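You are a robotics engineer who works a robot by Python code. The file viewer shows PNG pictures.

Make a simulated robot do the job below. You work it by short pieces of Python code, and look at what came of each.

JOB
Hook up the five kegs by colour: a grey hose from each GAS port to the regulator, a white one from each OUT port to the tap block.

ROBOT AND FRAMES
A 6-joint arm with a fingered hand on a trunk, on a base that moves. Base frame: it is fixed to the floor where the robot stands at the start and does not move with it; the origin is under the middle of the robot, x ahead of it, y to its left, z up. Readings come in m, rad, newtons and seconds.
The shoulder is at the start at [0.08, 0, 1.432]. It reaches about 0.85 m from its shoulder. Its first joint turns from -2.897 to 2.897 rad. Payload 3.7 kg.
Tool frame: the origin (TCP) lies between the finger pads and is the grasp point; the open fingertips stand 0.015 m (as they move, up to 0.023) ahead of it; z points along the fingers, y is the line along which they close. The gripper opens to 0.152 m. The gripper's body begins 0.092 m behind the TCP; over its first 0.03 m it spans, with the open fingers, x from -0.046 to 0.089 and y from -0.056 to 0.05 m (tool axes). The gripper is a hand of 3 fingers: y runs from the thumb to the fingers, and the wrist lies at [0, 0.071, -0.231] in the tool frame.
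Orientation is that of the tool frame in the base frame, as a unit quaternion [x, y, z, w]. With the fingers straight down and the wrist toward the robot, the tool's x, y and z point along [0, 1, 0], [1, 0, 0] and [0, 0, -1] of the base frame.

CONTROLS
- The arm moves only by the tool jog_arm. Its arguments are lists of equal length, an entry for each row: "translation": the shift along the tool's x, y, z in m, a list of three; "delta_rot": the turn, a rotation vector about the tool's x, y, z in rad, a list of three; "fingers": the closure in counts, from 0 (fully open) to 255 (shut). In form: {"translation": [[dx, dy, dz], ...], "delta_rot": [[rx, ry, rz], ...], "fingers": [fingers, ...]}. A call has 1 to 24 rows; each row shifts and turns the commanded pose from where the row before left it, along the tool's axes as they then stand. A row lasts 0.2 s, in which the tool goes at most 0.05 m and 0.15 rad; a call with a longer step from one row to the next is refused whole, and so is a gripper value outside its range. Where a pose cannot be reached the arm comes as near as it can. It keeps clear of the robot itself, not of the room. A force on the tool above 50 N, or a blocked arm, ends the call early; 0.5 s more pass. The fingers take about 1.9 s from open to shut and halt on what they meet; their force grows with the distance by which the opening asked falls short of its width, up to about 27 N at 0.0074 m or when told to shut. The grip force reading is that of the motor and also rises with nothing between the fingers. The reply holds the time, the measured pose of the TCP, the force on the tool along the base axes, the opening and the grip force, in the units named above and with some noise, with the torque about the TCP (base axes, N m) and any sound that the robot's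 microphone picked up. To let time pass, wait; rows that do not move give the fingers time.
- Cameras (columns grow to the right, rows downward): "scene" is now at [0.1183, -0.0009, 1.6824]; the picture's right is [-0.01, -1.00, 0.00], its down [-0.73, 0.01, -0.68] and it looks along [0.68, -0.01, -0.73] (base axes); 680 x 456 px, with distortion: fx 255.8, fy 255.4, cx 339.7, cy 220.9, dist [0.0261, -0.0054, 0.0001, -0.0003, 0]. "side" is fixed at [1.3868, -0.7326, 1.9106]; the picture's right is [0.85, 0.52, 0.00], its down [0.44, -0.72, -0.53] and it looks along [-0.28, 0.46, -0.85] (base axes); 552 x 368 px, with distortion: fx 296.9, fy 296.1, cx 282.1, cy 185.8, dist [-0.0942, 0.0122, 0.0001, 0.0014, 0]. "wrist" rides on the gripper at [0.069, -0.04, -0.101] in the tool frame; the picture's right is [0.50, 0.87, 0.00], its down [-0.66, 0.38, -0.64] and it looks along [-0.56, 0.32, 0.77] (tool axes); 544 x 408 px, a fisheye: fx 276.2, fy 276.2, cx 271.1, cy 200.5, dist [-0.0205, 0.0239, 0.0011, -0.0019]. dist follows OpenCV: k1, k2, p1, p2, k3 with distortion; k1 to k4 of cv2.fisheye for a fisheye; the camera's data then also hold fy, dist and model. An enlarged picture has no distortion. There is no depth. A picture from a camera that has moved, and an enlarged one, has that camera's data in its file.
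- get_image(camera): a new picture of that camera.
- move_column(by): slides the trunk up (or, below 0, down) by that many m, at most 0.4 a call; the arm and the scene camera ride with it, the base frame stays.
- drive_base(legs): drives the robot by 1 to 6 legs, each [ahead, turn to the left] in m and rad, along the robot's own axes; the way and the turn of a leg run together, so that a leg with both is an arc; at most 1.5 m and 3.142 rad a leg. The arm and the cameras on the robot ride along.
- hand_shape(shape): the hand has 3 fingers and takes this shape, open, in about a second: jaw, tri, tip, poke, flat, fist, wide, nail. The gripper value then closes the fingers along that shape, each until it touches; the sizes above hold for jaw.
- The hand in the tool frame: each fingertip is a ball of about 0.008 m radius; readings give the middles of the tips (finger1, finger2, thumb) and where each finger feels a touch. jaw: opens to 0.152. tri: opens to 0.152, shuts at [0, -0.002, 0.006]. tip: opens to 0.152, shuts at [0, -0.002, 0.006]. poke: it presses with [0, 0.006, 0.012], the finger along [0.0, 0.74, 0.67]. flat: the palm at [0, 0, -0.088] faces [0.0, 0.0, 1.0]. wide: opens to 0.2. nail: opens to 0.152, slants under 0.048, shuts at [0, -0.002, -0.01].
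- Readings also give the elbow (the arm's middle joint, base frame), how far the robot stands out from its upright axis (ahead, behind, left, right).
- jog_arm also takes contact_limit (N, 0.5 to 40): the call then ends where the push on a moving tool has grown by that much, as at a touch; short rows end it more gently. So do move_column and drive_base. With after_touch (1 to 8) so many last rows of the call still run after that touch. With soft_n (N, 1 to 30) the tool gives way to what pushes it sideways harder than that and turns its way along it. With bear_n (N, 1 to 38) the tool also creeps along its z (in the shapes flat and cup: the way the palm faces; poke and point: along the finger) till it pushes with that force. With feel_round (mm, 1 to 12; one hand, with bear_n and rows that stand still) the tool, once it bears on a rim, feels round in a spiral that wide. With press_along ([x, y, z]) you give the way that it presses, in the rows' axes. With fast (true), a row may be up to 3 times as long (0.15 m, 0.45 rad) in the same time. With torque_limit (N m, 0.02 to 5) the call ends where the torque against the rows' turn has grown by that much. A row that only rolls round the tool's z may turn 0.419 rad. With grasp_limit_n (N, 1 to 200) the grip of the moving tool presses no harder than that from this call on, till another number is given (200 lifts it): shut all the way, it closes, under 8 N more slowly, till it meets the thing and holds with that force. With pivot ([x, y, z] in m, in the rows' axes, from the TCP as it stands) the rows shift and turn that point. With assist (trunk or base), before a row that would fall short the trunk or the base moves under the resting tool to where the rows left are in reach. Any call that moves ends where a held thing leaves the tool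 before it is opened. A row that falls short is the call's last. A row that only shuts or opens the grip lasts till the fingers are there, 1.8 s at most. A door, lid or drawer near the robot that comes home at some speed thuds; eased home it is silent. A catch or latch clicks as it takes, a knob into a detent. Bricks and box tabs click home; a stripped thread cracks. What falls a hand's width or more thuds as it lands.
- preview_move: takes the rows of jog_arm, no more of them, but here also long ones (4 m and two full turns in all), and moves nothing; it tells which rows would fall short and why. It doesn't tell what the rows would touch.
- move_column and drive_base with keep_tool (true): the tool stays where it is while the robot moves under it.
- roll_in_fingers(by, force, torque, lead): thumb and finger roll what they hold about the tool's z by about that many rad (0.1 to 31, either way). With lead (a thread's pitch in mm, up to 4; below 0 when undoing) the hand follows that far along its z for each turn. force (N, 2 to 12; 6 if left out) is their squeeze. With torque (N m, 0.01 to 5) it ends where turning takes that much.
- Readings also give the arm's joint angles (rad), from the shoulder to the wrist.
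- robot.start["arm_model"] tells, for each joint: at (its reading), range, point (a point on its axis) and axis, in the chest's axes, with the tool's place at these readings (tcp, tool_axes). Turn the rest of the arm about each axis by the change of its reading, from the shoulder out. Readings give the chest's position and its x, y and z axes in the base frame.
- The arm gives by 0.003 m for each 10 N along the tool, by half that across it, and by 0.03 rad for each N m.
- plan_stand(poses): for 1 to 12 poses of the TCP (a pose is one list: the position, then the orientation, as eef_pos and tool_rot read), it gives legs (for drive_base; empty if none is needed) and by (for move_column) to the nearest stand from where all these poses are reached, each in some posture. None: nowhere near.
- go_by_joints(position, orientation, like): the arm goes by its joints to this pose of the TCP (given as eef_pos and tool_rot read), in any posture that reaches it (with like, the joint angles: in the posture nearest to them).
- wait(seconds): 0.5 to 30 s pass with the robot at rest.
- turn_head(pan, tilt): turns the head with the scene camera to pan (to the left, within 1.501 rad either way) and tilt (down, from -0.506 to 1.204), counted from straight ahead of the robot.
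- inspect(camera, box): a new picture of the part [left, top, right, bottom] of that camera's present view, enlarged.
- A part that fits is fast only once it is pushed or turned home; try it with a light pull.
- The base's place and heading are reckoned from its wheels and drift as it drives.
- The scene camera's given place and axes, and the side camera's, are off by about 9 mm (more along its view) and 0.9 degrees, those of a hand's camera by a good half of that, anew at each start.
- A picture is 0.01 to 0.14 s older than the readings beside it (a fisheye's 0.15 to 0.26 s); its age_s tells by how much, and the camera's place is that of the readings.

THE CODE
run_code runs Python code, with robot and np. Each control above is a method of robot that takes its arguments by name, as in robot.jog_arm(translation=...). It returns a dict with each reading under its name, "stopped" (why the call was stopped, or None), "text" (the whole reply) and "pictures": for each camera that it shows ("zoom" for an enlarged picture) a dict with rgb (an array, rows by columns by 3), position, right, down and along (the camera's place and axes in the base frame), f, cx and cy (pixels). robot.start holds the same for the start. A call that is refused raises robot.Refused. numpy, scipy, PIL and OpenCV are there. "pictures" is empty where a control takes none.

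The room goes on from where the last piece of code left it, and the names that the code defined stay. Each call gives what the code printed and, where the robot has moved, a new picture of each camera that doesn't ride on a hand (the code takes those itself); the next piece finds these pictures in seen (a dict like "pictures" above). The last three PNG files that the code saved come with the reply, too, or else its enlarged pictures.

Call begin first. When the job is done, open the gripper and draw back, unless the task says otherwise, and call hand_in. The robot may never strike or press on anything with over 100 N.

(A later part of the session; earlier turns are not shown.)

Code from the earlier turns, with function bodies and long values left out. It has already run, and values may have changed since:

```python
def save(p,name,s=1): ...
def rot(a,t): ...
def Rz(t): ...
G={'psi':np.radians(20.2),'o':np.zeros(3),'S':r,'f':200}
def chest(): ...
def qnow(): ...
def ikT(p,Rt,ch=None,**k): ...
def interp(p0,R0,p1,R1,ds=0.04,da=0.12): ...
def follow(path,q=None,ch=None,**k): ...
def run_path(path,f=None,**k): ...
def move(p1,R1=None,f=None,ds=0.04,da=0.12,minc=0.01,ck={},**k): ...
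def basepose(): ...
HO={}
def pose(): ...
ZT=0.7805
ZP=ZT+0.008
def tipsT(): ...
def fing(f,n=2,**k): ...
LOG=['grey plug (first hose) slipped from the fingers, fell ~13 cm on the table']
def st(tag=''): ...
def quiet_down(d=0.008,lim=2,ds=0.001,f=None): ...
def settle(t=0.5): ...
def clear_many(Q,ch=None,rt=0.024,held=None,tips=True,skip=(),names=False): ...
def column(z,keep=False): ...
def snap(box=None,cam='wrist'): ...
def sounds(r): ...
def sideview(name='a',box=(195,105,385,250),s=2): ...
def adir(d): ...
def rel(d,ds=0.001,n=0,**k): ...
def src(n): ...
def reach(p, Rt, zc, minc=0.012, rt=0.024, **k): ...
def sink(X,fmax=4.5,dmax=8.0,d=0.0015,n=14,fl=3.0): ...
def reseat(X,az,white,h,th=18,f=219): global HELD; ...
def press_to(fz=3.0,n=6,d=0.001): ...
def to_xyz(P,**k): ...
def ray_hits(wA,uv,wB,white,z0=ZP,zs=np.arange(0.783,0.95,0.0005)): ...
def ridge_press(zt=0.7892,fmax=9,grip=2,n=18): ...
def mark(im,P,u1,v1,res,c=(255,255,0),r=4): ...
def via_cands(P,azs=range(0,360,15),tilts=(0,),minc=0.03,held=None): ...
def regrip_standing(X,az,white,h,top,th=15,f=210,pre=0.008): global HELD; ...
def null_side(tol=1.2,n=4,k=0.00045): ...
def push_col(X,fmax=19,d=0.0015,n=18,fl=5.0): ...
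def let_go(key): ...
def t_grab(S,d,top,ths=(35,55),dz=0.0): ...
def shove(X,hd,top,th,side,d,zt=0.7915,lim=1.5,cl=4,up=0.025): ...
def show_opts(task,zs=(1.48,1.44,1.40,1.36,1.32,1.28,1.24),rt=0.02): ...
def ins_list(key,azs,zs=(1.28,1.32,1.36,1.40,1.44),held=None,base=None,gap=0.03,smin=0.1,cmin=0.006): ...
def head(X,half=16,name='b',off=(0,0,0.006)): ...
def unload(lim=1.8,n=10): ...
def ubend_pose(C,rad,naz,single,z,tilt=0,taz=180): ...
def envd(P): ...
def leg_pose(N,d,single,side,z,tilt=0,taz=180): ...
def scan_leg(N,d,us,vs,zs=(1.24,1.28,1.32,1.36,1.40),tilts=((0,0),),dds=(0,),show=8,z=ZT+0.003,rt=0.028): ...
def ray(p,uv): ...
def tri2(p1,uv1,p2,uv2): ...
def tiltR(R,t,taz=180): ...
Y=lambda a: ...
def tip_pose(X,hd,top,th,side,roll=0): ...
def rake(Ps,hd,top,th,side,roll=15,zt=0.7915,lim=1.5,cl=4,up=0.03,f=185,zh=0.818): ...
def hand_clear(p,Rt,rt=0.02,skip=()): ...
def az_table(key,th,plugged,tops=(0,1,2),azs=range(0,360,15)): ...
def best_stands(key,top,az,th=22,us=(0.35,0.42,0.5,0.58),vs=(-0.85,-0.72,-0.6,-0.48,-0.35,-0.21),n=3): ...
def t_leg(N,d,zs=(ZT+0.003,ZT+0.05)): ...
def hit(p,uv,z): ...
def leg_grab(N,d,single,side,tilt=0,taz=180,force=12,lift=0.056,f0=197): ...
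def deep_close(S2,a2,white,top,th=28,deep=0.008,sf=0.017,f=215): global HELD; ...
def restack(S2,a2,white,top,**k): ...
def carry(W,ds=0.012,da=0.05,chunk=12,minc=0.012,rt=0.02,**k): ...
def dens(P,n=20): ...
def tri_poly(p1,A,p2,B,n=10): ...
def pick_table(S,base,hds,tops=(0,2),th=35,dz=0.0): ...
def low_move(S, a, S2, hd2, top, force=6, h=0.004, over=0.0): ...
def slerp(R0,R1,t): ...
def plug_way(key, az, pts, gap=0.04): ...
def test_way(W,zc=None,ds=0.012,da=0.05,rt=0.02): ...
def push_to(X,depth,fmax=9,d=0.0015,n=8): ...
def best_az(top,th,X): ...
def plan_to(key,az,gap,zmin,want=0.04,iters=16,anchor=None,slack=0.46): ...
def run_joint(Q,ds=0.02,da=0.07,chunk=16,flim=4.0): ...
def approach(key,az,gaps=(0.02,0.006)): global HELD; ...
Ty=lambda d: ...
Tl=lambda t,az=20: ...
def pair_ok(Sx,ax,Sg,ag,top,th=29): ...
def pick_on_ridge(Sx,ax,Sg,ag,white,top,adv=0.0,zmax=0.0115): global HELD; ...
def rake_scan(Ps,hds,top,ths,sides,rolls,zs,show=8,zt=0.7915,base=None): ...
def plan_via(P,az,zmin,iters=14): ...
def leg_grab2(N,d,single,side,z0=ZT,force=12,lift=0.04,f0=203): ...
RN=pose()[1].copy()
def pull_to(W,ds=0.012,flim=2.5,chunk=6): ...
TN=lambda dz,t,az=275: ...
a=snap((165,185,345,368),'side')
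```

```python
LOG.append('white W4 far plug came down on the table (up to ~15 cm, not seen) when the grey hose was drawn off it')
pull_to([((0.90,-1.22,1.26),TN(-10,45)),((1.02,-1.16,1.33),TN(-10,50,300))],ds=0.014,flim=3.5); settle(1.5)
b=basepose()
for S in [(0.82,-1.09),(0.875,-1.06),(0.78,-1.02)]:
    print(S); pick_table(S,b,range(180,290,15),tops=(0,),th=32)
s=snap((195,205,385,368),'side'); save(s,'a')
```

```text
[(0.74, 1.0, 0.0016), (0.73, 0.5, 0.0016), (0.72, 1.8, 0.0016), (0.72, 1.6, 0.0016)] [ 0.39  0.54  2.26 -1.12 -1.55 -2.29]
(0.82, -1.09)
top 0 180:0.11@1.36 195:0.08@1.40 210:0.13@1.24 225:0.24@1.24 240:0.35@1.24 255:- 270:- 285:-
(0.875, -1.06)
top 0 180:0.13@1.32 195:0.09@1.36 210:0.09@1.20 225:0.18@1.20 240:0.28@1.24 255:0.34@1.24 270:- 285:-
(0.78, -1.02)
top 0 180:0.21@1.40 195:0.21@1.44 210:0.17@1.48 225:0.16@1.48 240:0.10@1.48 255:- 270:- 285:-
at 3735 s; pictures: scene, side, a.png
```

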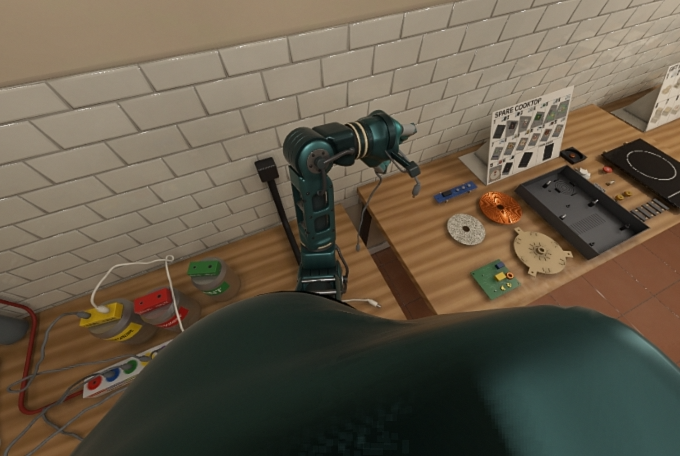

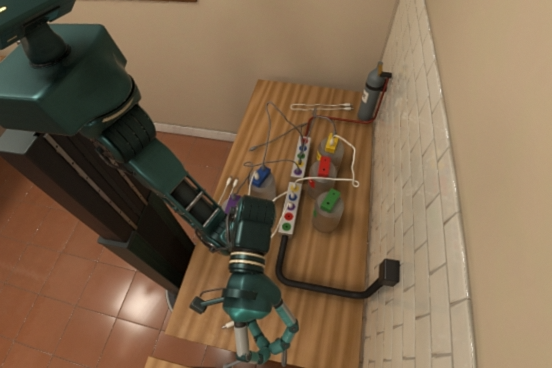

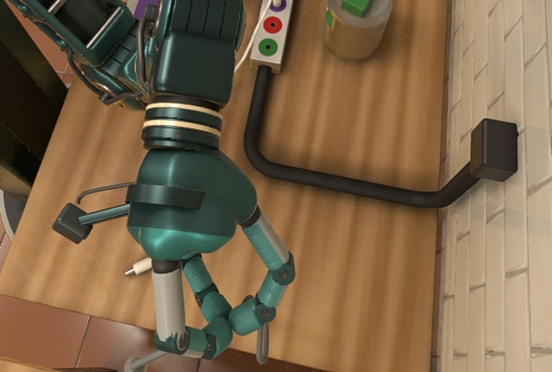

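```python
sc=snap((320,170,440,280),'scene'); save(sc,'a'); w=snap(); save(w,'b'); print(pose()[0].round(3))
```

```text
[ 1.019 -1.161  1.33 ]
at 3739 s; pictures: a.png, b.png
```

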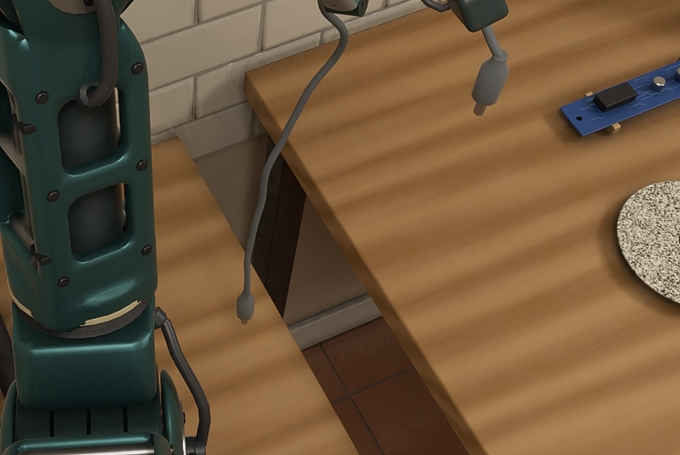

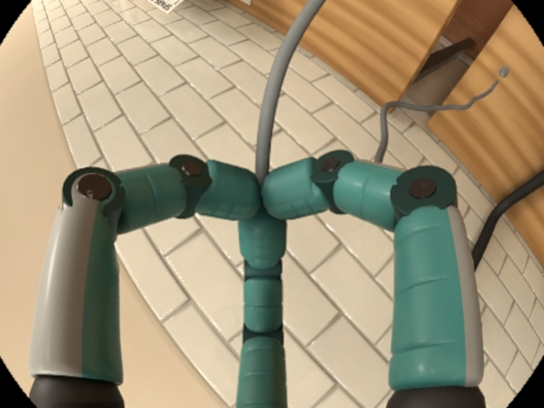

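```python
Pf,e=tri2(sc,(245,308),w,(504,72)); print(Pf.round(3),e); off=Pf-pose()[0]; print(off.round(3))
def chk(W):
    p,Rt=pose(); path=[]
    for p1,R1 in W: path+=interp(p,Rt,np.array(p1,float),R1,0.014,0.05); p,Rt=np.array(p1,float),R1
    qs,wv=follow(path,rt=0.012); print(wv,None if qs is None else (np.array(qs).min(0).round(2),np.array(qs).max(0).round(2)))
zt=ZT+0.02-off[2]
W1=[((0.97-off[0],-1.10-off[1],zt+0.03),TN(-10,50,300)),((0.97-off[0],-1.10-off[1],zt-0.005),TN(-10,50,300)),((1.03-off[0],-1.085-off[1],zt-0.06),TN(-10,45,305)),((1.16,-1.05,zt-0.19),TN(-10,35,320)),((1.17,-0.99,1.0),TN(-5,25,340)),((1.08,-0.97,0.98),TN(0,15,0)),((0.96,-0.99,0.97),TN(0,12,0))]
print([np.round(x[0],2).tolist() for x in W1]); chk(W1)
```

```text
[ 1.04  -1.11   0.876] 0.0066906211704180485
[ 0.021  0.051 -0.454]
[[0.95, -1.15, 1.28], [0.95, -1.15, 1.25], [1.01, -1.14, 1.19], [1.16, -1.05, 1.06], [1.17, -0.99, 1.0], [1.08, -0.97, 0.98], [0.96, -0.99, 0.97]]
(0.0356, 'box', 'f2k1', 38) (array([ 0.14, -0.05,  1.35, -1.11, -1.56, -2.3 ]), array([ 0.46,  0.5 ,  2.5 , -0.61, -1.41, -1.42]))
at 3739 s; pictures: none, as the robot has not moved
```

```python
pull_to(W1,ds=0.012,flim=3.5,chunk=12); settle(1.0)
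s=snap((205,235,375,360),'side'); save(s,'a'); w=snap(); save(w,'b')
```

```text
[(0.66, 1.6, 0.0016), (0.59, 1.1, 0.0016), (0.53, 1.5, 0.0016), (0.43, 1.1, 0.0016), (0.4, 1.2, 0.0016), (0.4, 0.9, 0.0016)] [ 0.32 -0.05  1.99 -0.61 -1.54 -1.86]
at 3759 s; pictures: scene, side, a.png, b.png
```

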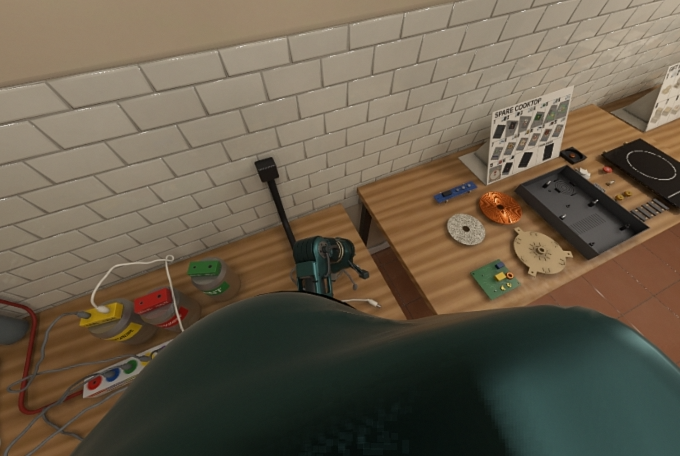

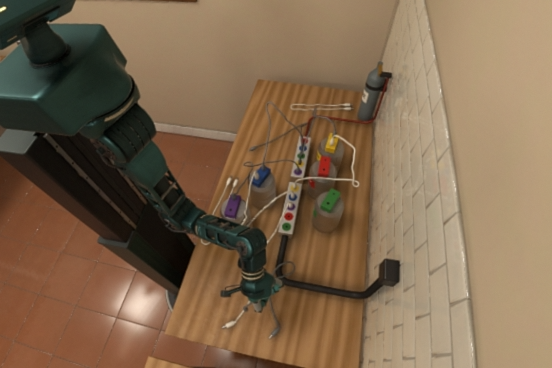

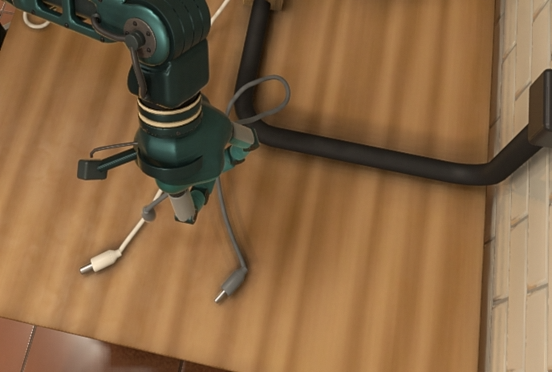

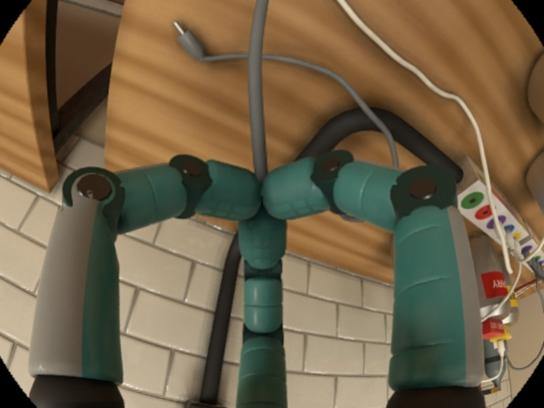

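```python
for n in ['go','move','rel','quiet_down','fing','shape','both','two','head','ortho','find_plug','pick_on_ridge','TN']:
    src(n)
st()
```

```text
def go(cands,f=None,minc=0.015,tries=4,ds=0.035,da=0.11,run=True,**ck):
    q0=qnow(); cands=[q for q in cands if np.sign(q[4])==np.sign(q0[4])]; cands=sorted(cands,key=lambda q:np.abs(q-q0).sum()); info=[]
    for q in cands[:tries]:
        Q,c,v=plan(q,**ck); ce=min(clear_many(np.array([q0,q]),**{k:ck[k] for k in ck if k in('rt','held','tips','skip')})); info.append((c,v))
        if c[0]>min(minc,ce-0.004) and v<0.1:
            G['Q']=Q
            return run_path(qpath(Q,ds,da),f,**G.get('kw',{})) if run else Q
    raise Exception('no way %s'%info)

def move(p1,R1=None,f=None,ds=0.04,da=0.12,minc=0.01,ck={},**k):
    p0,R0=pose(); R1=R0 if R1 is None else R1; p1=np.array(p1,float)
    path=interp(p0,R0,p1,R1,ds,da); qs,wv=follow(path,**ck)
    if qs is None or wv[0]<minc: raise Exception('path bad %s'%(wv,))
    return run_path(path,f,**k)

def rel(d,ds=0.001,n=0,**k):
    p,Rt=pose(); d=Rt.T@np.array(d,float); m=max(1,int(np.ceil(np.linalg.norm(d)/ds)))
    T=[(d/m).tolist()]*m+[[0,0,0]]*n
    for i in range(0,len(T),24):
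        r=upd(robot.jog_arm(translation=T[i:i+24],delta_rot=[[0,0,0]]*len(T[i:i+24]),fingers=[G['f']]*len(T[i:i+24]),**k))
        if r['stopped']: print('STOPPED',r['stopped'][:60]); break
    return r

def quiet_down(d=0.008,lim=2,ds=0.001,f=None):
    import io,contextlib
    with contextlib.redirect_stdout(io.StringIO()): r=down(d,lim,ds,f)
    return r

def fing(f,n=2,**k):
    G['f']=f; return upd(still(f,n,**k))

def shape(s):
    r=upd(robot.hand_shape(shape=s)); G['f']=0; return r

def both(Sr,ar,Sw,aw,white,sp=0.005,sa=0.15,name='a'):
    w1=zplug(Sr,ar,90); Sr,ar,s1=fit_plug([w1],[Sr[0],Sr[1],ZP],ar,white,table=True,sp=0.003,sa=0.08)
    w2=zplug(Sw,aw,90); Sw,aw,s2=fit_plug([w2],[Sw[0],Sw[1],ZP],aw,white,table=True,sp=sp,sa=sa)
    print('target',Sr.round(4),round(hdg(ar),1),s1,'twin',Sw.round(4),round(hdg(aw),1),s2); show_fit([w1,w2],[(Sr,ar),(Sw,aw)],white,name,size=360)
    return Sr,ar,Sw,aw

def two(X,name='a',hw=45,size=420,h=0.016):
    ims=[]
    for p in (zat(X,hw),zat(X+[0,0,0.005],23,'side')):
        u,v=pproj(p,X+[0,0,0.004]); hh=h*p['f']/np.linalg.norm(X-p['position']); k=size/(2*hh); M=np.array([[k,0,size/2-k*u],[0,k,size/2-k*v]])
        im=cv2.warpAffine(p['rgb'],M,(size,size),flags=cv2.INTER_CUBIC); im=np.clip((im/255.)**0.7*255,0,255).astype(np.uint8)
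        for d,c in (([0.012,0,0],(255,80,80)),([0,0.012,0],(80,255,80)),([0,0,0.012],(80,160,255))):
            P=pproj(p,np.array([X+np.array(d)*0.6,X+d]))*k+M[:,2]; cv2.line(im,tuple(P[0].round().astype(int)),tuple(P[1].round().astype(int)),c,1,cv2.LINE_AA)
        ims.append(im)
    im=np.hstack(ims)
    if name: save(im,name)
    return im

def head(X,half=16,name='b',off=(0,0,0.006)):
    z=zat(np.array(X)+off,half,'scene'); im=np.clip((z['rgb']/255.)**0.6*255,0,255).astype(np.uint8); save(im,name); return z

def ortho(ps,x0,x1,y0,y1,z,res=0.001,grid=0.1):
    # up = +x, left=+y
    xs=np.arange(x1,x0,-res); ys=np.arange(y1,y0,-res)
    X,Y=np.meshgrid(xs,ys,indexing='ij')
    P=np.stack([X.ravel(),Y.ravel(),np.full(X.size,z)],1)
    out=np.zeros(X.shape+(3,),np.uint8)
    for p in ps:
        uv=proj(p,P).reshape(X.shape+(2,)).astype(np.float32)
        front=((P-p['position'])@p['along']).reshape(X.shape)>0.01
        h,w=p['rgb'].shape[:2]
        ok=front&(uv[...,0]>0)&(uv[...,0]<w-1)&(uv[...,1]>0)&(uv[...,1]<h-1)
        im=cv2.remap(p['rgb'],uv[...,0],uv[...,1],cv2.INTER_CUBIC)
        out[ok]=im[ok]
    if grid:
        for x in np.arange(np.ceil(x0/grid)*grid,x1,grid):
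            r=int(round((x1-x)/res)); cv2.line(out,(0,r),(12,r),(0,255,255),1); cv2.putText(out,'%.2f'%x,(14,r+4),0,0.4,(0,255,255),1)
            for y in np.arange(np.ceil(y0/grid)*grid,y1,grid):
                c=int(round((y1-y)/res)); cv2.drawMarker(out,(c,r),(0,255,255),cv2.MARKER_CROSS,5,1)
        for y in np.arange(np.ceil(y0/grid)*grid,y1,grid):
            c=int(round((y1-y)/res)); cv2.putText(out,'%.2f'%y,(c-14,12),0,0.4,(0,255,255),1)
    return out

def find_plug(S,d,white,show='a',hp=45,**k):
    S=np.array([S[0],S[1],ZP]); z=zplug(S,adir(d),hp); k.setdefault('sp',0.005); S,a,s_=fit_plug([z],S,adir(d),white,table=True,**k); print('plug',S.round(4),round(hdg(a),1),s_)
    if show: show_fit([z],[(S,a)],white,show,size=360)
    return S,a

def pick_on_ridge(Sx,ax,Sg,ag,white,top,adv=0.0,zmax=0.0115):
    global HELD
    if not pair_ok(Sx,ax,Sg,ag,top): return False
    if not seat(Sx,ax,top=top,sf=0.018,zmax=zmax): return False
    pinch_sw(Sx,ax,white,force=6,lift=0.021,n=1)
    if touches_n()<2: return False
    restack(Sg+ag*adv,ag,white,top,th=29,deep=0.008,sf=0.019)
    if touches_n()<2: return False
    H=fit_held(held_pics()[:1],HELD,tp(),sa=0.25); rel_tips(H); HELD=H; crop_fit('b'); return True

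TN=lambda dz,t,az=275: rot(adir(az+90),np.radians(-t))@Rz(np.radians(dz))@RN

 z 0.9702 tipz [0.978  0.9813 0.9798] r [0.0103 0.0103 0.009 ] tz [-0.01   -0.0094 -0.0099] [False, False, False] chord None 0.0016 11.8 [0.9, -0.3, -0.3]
at 3759 s; pictures: none, as the robot has not moved
```

```python
save(snap(),'a',1.5); sideview('b',(100,200,290,345),1.5); save(snap(cam='scene'),'c',1.3)
print(pose()[0],tipsT().round(3))
```

```text
[ 0.96034846 -0.98999593  0.97015251] [[ 0.949 -0.985  0.978]
 [ 0.967 -0.985  0.981]
 [ 0.958 -0.999  0.98 ]]
at 3759 s; pictures: a.png, b.png, c.png
```

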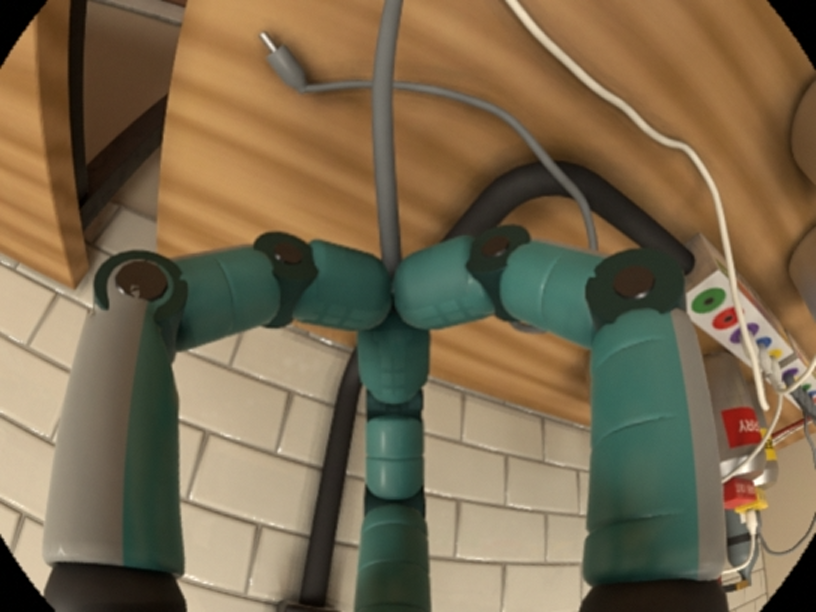

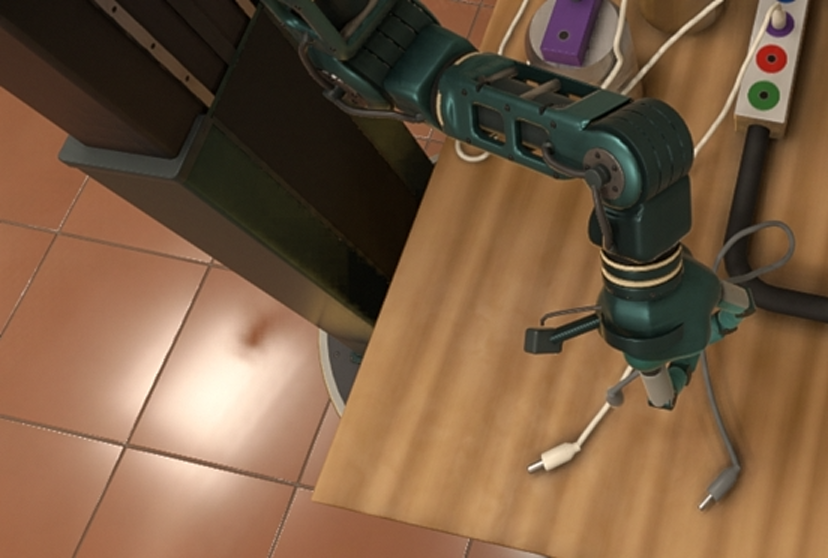

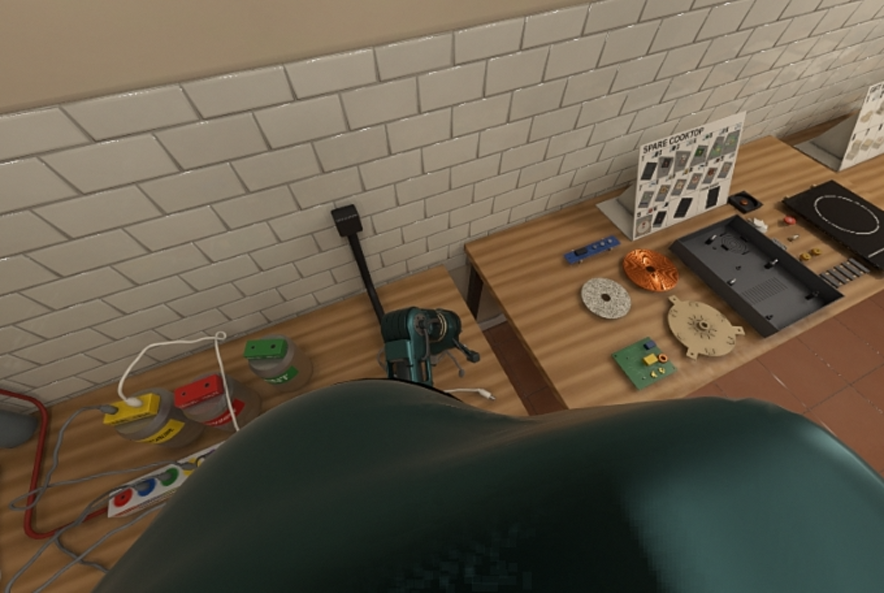

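```python
W=[((0.965,-0.985,0.905),TN(0,12,0))]
chk(W); pull_to(W); settle()
save(snap(),'a',1.5); sideview('b',(160,245,290,345),1.3)
```

```text
(0.1087, 'table', 'f1tip', 4) (array([ 0.3 , -0.07,  1.75, -0.64, -1.5 , -1.83]), array([ 0.32, -0.06,  1.95, -0.62, -1.35, -1.7 ]))
[(0.38, 0.7, 0.0016)] [ 0.3  -0.06  1.75 -0.64 -1.34 -1.71]
at 3762 s; pictures: scene, side, a.png, b.png
```

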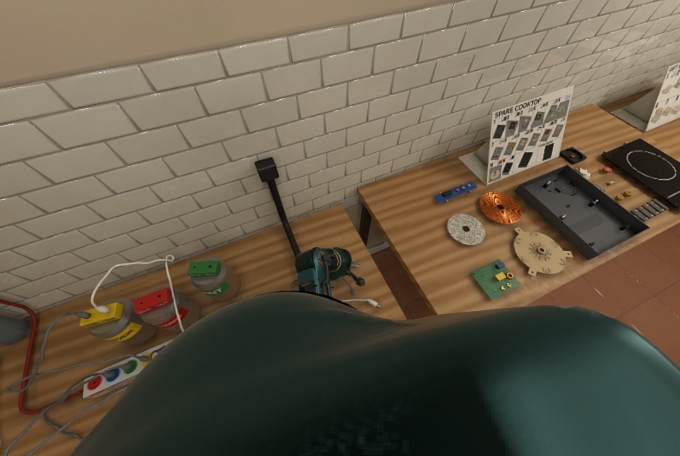

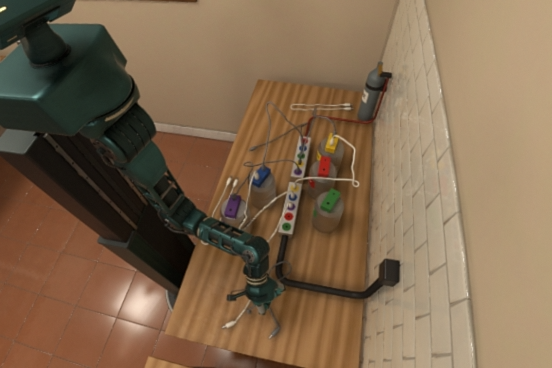

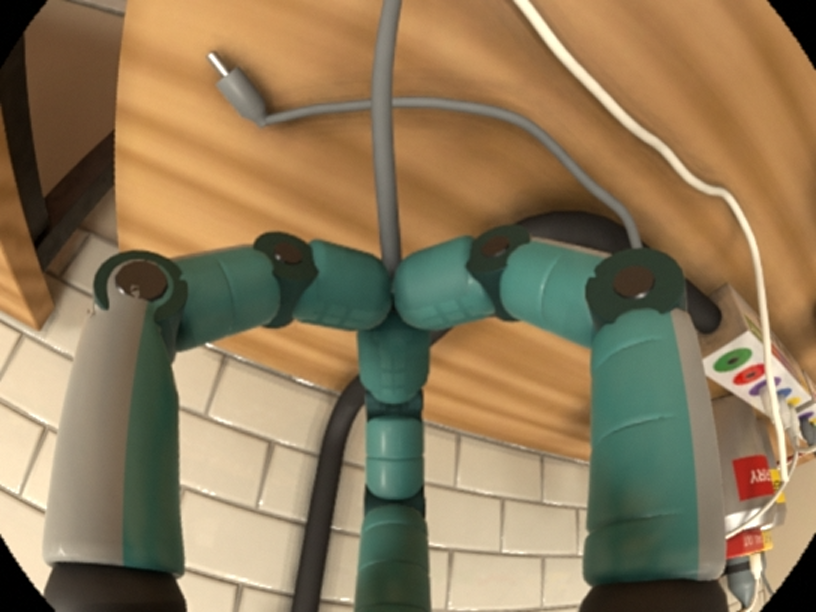

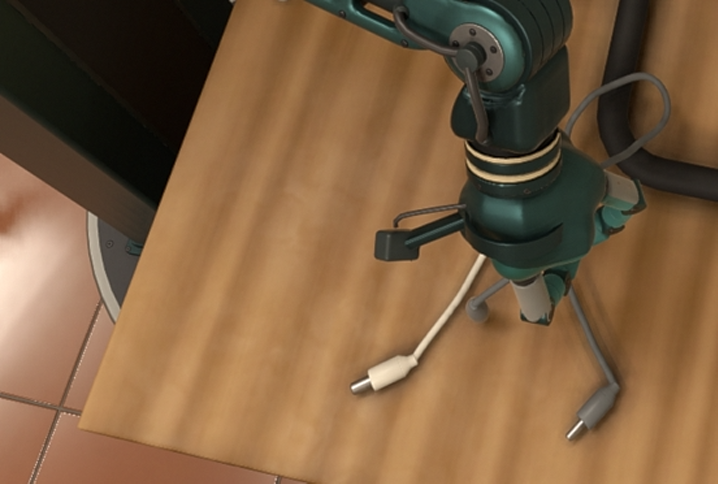

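```python
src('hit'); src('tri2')
p=snap((160,245,290,345),'side'); print(p['rgb'].shape)
for z in (0.79,0.81,0.83,0.85,0.87): print(z,hit(p,(478/1.3,311/1.3),z).round(3))
print('white',hit(p,(372/1.3,381/1.3),ZP).round(3),hit(p,(415/1.3,360/1.3),ZP).round(3),'grey far',hit(p,(583/1.3,421/1.3),ZP).round(3),hit(p,(615/1.3,388/1.3),ZP).round(3))
print(pose()[0],tipsT().round(3))
```

```text
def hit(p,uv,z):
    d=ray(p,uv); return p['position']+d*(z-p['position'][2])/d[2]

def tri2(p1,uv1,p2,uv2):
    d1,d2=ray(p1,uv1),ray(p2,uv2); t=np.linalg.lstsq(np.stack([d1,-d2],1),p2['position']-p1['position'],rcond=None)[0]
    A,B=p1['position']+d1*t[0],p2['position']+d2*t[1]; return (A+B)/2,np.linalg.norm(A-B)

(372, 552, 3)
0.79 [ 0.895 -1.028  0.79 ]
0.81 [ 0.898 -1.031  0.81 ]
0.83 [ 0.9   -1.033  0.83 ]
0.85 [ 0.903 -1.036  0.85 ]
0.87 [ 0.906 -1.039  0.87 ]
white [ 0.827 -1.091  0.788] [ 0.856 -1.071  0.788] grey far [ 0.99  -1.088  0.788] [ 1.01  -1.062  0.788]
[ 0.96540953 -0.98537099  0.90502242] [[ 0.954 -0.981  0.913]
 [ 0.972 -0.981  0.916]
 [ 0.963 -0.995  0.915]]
at 3762 s; pictures: 5183_zoom.png
```

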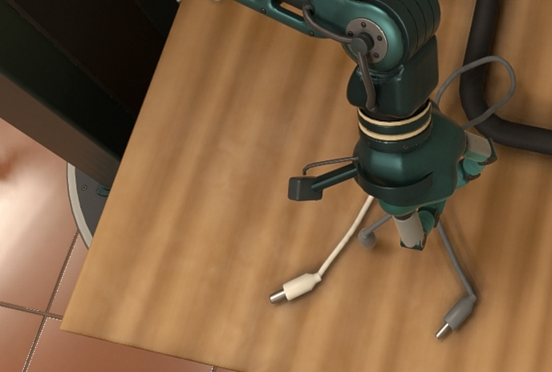

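```python
print(basepose(), chest())
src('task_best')
for S in [(0.827,-1.091),(0.89,-1.115),(0.92,-1.09),(0.99,-1.088)]:
    print(S); pick_table(S,(0.57,-0.84),[180,195,210,225,240,255,270,285],tops=(0,))
```

```text
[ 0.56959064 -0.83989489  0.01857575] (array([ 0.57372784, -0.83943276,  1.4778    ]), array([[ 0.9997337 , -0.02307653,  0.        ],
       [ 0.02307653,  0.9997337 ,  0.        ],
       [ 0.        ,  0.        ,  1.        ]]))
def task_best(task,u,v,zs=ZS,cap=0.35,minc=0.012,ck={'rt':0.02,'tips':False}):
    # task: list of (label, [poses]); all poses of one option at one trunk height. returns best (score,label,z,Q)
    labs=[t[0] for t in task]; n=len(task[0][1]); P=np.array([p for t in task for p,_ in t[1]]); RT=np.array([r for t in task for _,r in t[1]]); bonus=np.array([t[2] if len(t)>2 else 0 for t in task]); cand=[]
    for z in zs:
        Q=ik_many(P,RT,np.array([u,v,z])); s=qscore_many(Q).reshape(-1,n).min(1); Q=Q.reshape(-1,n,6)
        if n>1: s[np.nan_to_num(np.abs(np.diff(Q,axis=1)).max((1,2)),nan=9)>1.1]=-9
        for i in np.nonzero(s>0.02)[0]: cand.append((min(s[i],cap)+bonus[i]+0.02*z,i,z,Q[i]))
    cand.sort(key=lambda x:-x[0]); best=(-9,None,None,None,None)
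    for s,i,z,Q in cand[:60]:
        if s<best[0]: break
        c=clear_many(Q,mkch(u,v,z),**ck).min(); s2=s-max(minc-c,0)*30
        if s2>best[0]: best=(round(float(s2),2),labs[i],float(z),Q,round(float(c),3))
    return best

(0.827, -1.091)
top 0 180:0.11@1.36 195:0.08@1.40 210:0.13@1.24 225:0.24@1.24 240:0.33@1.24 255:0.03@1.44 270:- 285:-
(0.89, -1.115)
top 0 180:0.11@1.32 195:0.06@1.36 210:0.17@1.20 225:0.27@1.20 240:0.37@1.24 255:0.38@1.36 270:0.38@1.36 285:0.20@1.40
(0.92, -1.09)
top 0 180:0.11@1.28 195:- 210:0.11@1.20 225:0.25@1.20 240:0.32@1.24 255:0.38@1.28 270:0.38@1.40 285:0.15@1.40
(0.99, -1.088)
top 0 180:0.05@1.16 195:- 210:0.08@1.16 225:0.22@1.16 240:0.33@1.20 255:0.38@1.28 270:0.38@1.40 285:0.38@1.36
at 3762 s; pictures: none, as the robot has not moved
```

```python
W=[((0.955,-1.045,0.905),TN(20,12,0)),((0.955,-1.045,0.885),TN(20,12,0))]
chk(W); pull_to(W); settle()
save(snap(),'a',1.2); G['p']=snap((160,255,290,355),'side'); save(G['p'],'b',1.3)
```

```text
(0.0884, 'table', 'f1tip', 8) (array([ 0.34, -0.08,  1.67, -0.62, -1.29, -2.25]), array([ 0.57, -0.07,  1.76, -0.42, -0.92, -1.77]))
[(0.44, 1.2, 0.0016), (0.44, 0.6, 0.0016)] [ 0.56 -0.08  1.67 -0.45 -0.92 -2.2 ]
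at 3765 s; pictures: scene, side, a.png, b.png
```

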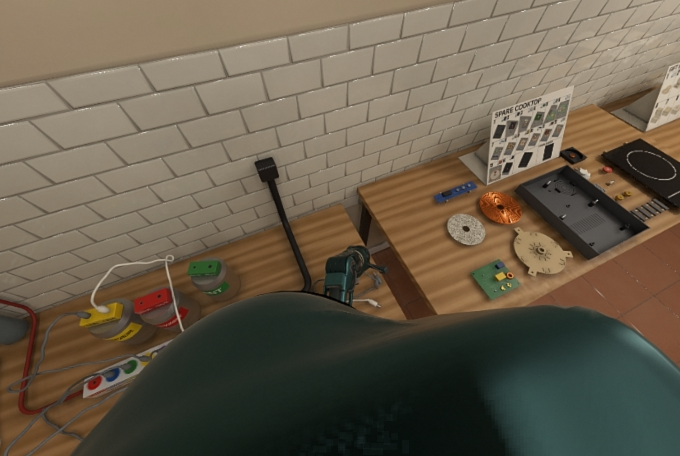

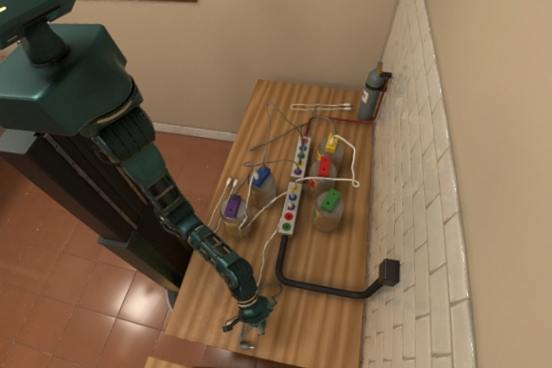

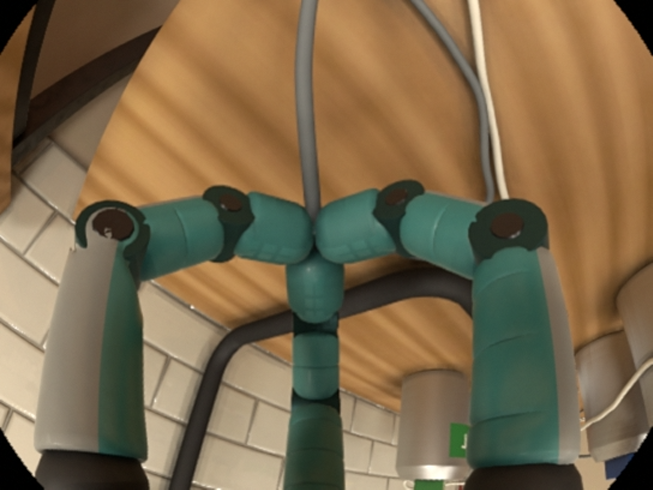

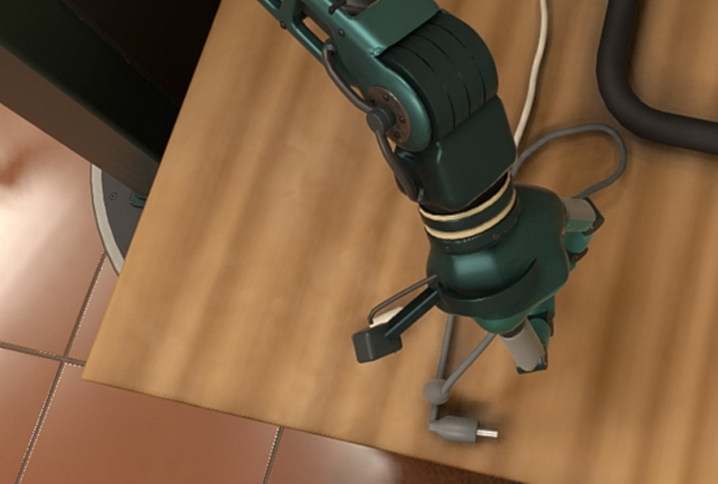

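```python
W=[((0.975,-0.995,0.905),TN(10,12,0)),((1.02,-1.00,0.905),TN(0,12,0))]
chk(W); pull_to(W); settle()
save(snap(),'a',1.2); G['p']=snap((180,255,310,355),'side'); save(G['p'],'b',1.3)
```

```text
(0.0926, 'table', 'f1tip', 0) (array([ 0.3 , -0.08,  1.56, -0.64, -1.33, -2.13]), array([ 0.52,  0.1 ,  1.74, -0.49, -0.98, -1.69]))
[(0.4, 0.9, 0.0016), (0.4, 0.7, 0.0016)] [ 0.3   0.1   1.56 -0.65 -1.33 -1.68]
at 3768 s; pictures: scene, side, a.png, b.png
```

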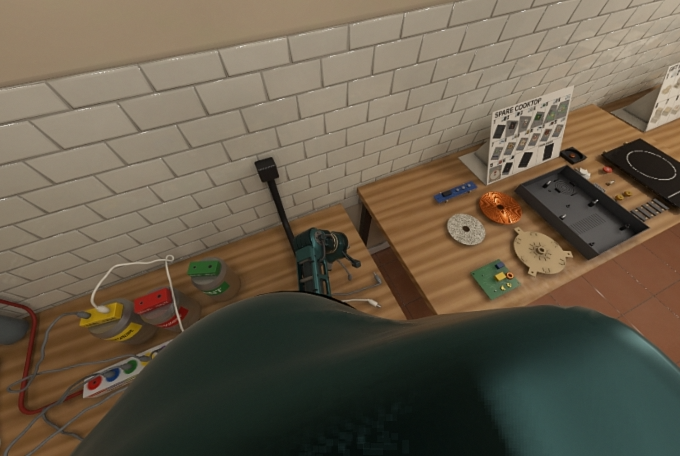

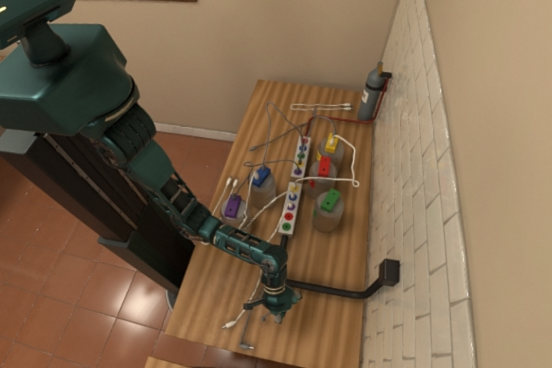

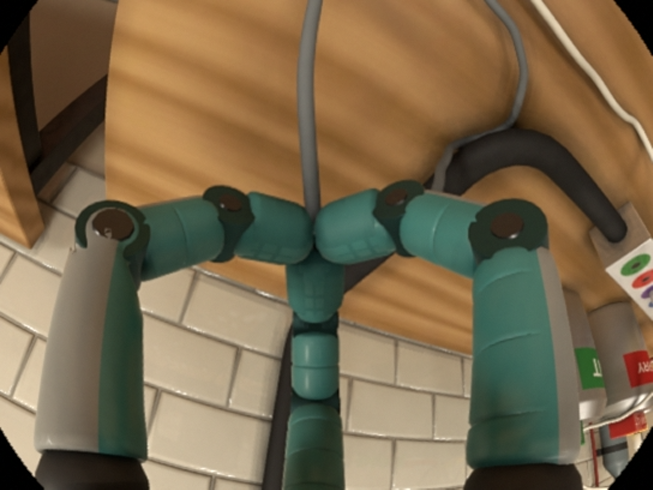

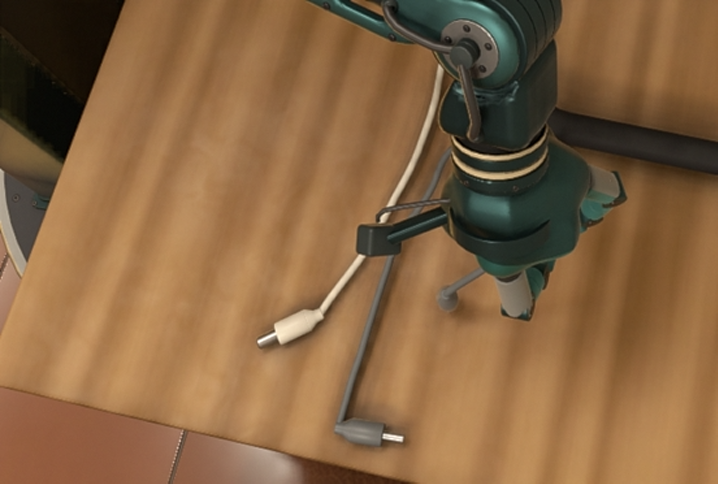

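```python
W=[((1.03,-1.03,0.905),TN(0,12,0)),((1.03,-1.03,0.878),TN(0,12,0))]
chk(W); pull_to(W); settle()
save(snap(),'a',1.2); G['p']=snap((205,280,305,355),'side'); save(G['p'],'b',1.3); head(np.array([0.965,-1.08,0.80]),25,'c')
```

```text
(0.0817, 'table', 'f1tip', 4) (array([ 0.33,  0.12,  1.37, -0.64, -1.31, -1.74]), array([ 0.37,  0.17,  1.54, -0.62, -1.19, -1.67]))
[(0.43, 0.7, 0.0016)] [ 0.38  0.17  1.37 -0.65 -1.19 -1.67]
at 3770 s; pictures: scene, side, a.png, b.png, c.png
```

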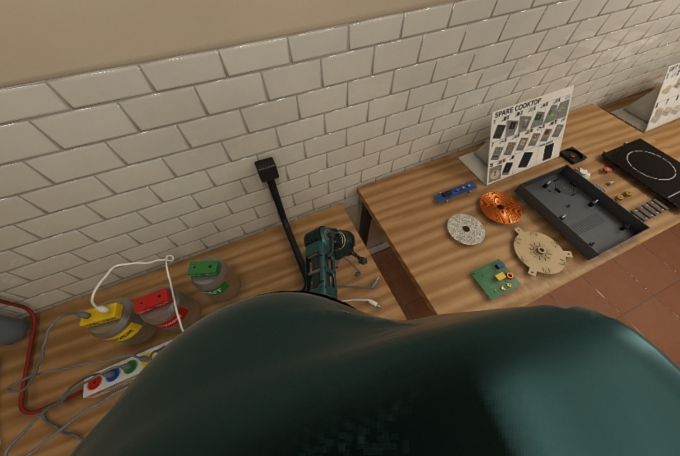

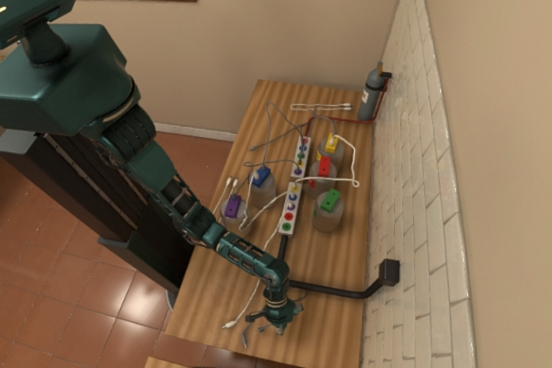

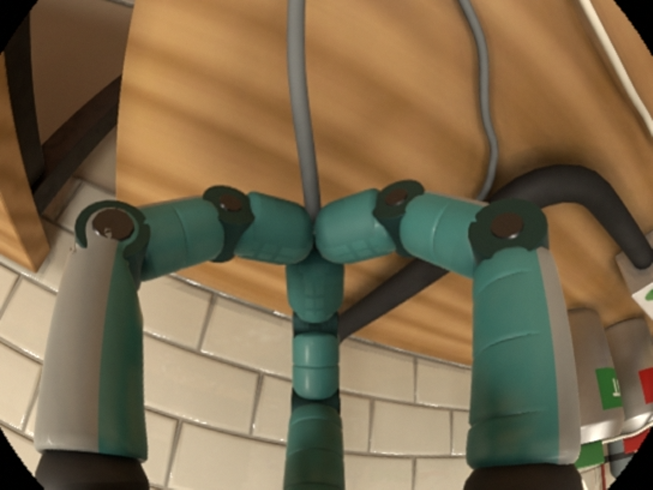

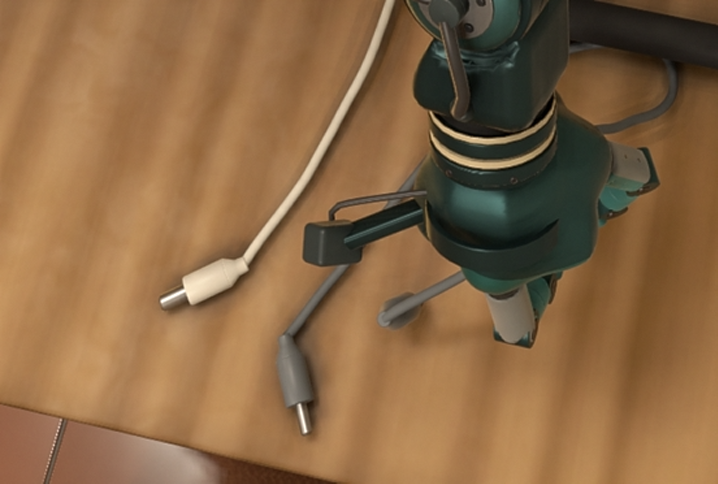

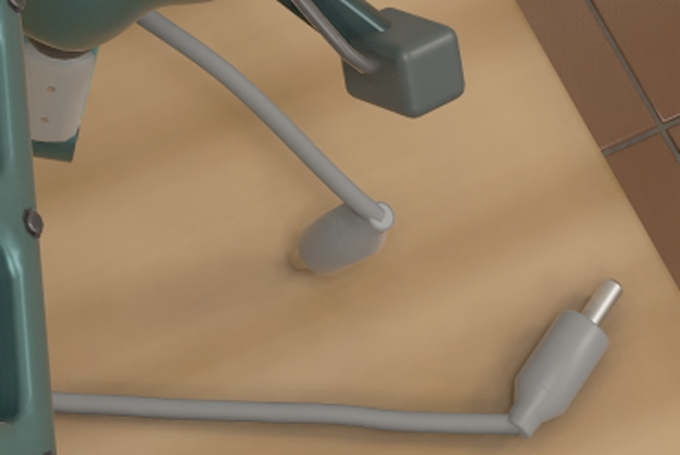

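```python
W=[((1.065,-1.005,0.873),TN(0,12,0)),((1.095,-0.985,0.845),TN(0,12,0)),((1.112,-0.975,0.815),TN(0,10,0))]
chk(W); pull_to(W); settle()
save(snap(),'a',1.2); G['p']=snap((215,270,335,360),'side'); save(G['p'],'b',1.3); head(np.array([0.965,-1.08,0.80]),30,'c')
```

```text
('reach', 10) None
Traceback (most recent call last):
  File "code497", line 2, in <module>
    chk(W); pull_to(W); settle()
            ~~~~~~~^^^
  File "code482", line 6, in pull_to
    if qs is None or wv[0]<0.008 or min(q[1] for q in qs)<-0.32: raise Exception('bad %s'%(wv,))
                                                                 ^^^^^^^^^^^^^^^^^^^^^^^^^^^^^^^
Exception: bad ('reach', 10)
at 3770 s; pictures: none, as the robot has not moved
```

```python
p,Rt=pose(); c,C=chest()
for z in (1.48,1.44,1.40,1.38,1.36):
    ch=(np.array([c[0],c[1],z]),C); Q=[q for q in ikT(p,Rt,ch) if q[4]<0]; print(z,[q.round(2) for q in Q],clear_many(np.array(Q),ch,names=True,rt=0.012))
column(1.38,keep=True)
W=[((1.065,-1.005,0.873),TN(0,12,0)),((1.095,-0.985,0.845),TN(0,12,0)),((1.112,-0.975,0.815),TN(0,10,0))]
chk(W); pull_to(W); settle()
save(snap(),'a',1.2); G['p']=snap((215,270,335,360),'side'); save(G['p'],'b',1.3); head(np.array([0.965,-1.08,0.80]),30,'c')
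```

```text
1.48 [array([ 0.38,  0.17,  1.36, -0.65, -1.18, -1.66])] (0.082, 'table', 'f1tip', 0)
1.44 [array([ 0.38,  0.16,  1.53, -0.62, -1.31, -1.76])] (0.082, 'table', 'f1tip', 0)
1.4 [array([ 0.38,  0.16,  1.68, -0.6 , -1.43, -1.85])] (0.082, 'table', 'f1tip', 0)
1.38 [array([ 0.38,  0.17,  1.74, -0.59, -1.49, -1.89])] (0.082, 'table', 'f1tip', 0)
1.36 [array([ 0.38,  0.19,  1.8 , -0.59, -1.55, -1.93])] (0.0803, 'kegP', 'upper', 0)
(0.019, 'table', 'f1tip', 10) (array([ 0.18,  0.19,  1.18, -0.68, -1.51, -1.87]), array([ 0.35,  0.4 ,  1.72, -0.61, -1.37, -1.56]))
[(0.41, 1.2, 0.0016), (0.4, 1.1, 0.0016)] [ 0.18  0.4   1.18 -0.68 -1.36 -1.56]
at 3776 s; pictures: scene, side, a.png, b.png, c.png
```

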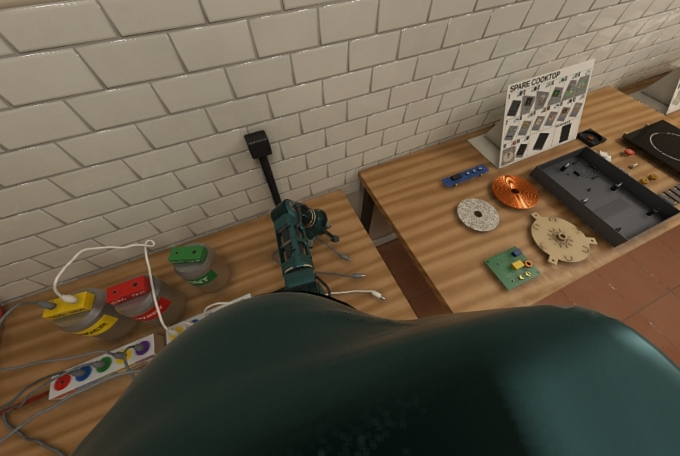

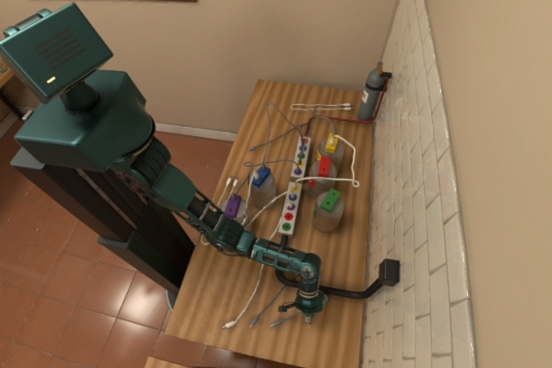

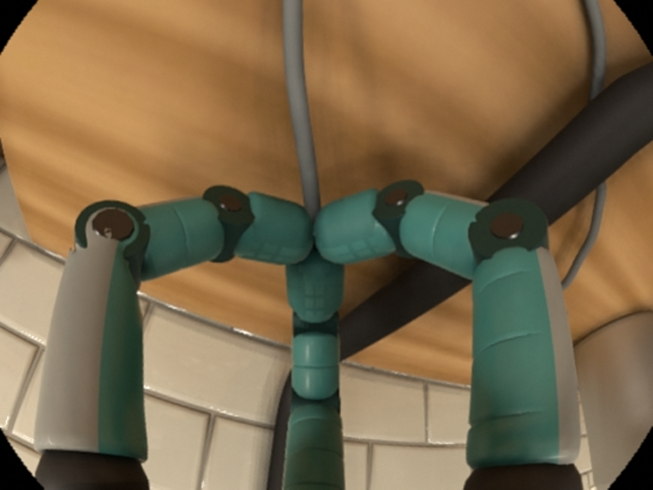

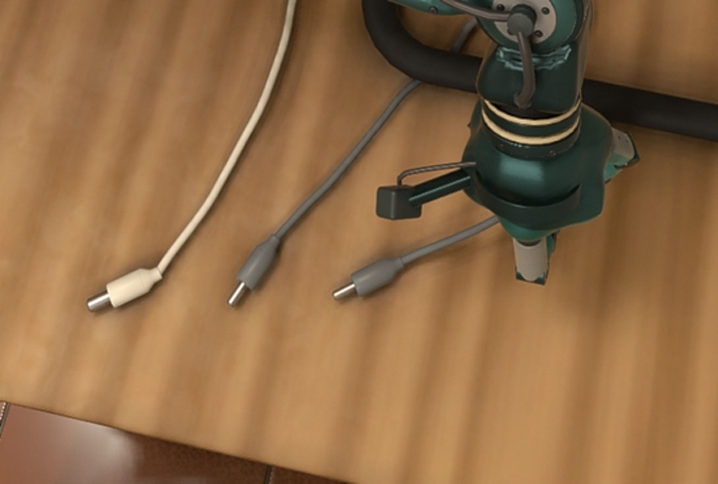

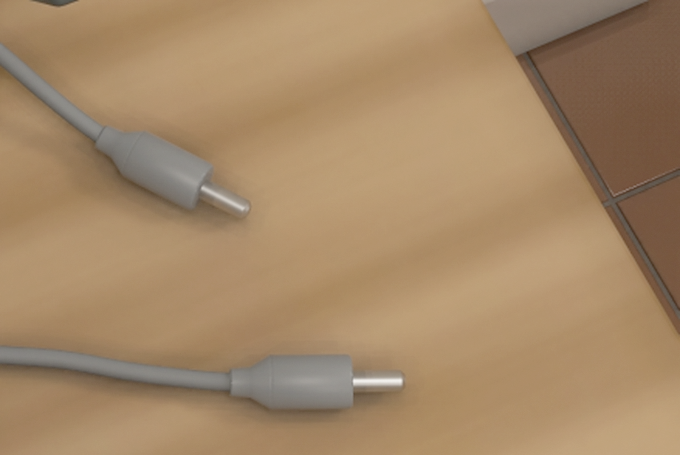

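```python
move(pose()[0]+[0,0,-0.018],minc=0.0,ds=0.006,ck={'rt':0.012},contact_limit=3); st('low')
fing(215,3); fing(200,2); st('open')
rel([0,0,0.06],0.01); settle()
save(snap(),'a',1.2); G['p']=snap((215,240,365,352),'side'); save(G['p'],'b',1.5)
```

```text
low z 0.7963 tipz [0.8046 0.8072 0.8061] r [0.0103 0.0103 0.0088] tz [-0.01   -0.0094 -0.0098] [False, False, False] chord None 0.0016 11.7 [0.1, 0.3, -0.3]
open z 0.7968 tipz [0.8034 0.8101 0.8062] r [0.0235 0.0236 0.0248] tz [-0.0102 -0.0098 -0.0097] [False, False, False] chord None 0.0318 0.0 [0.0, 0.5, 0.5]
at 3782 s; pictures: scene, side, a.png, b.png
```

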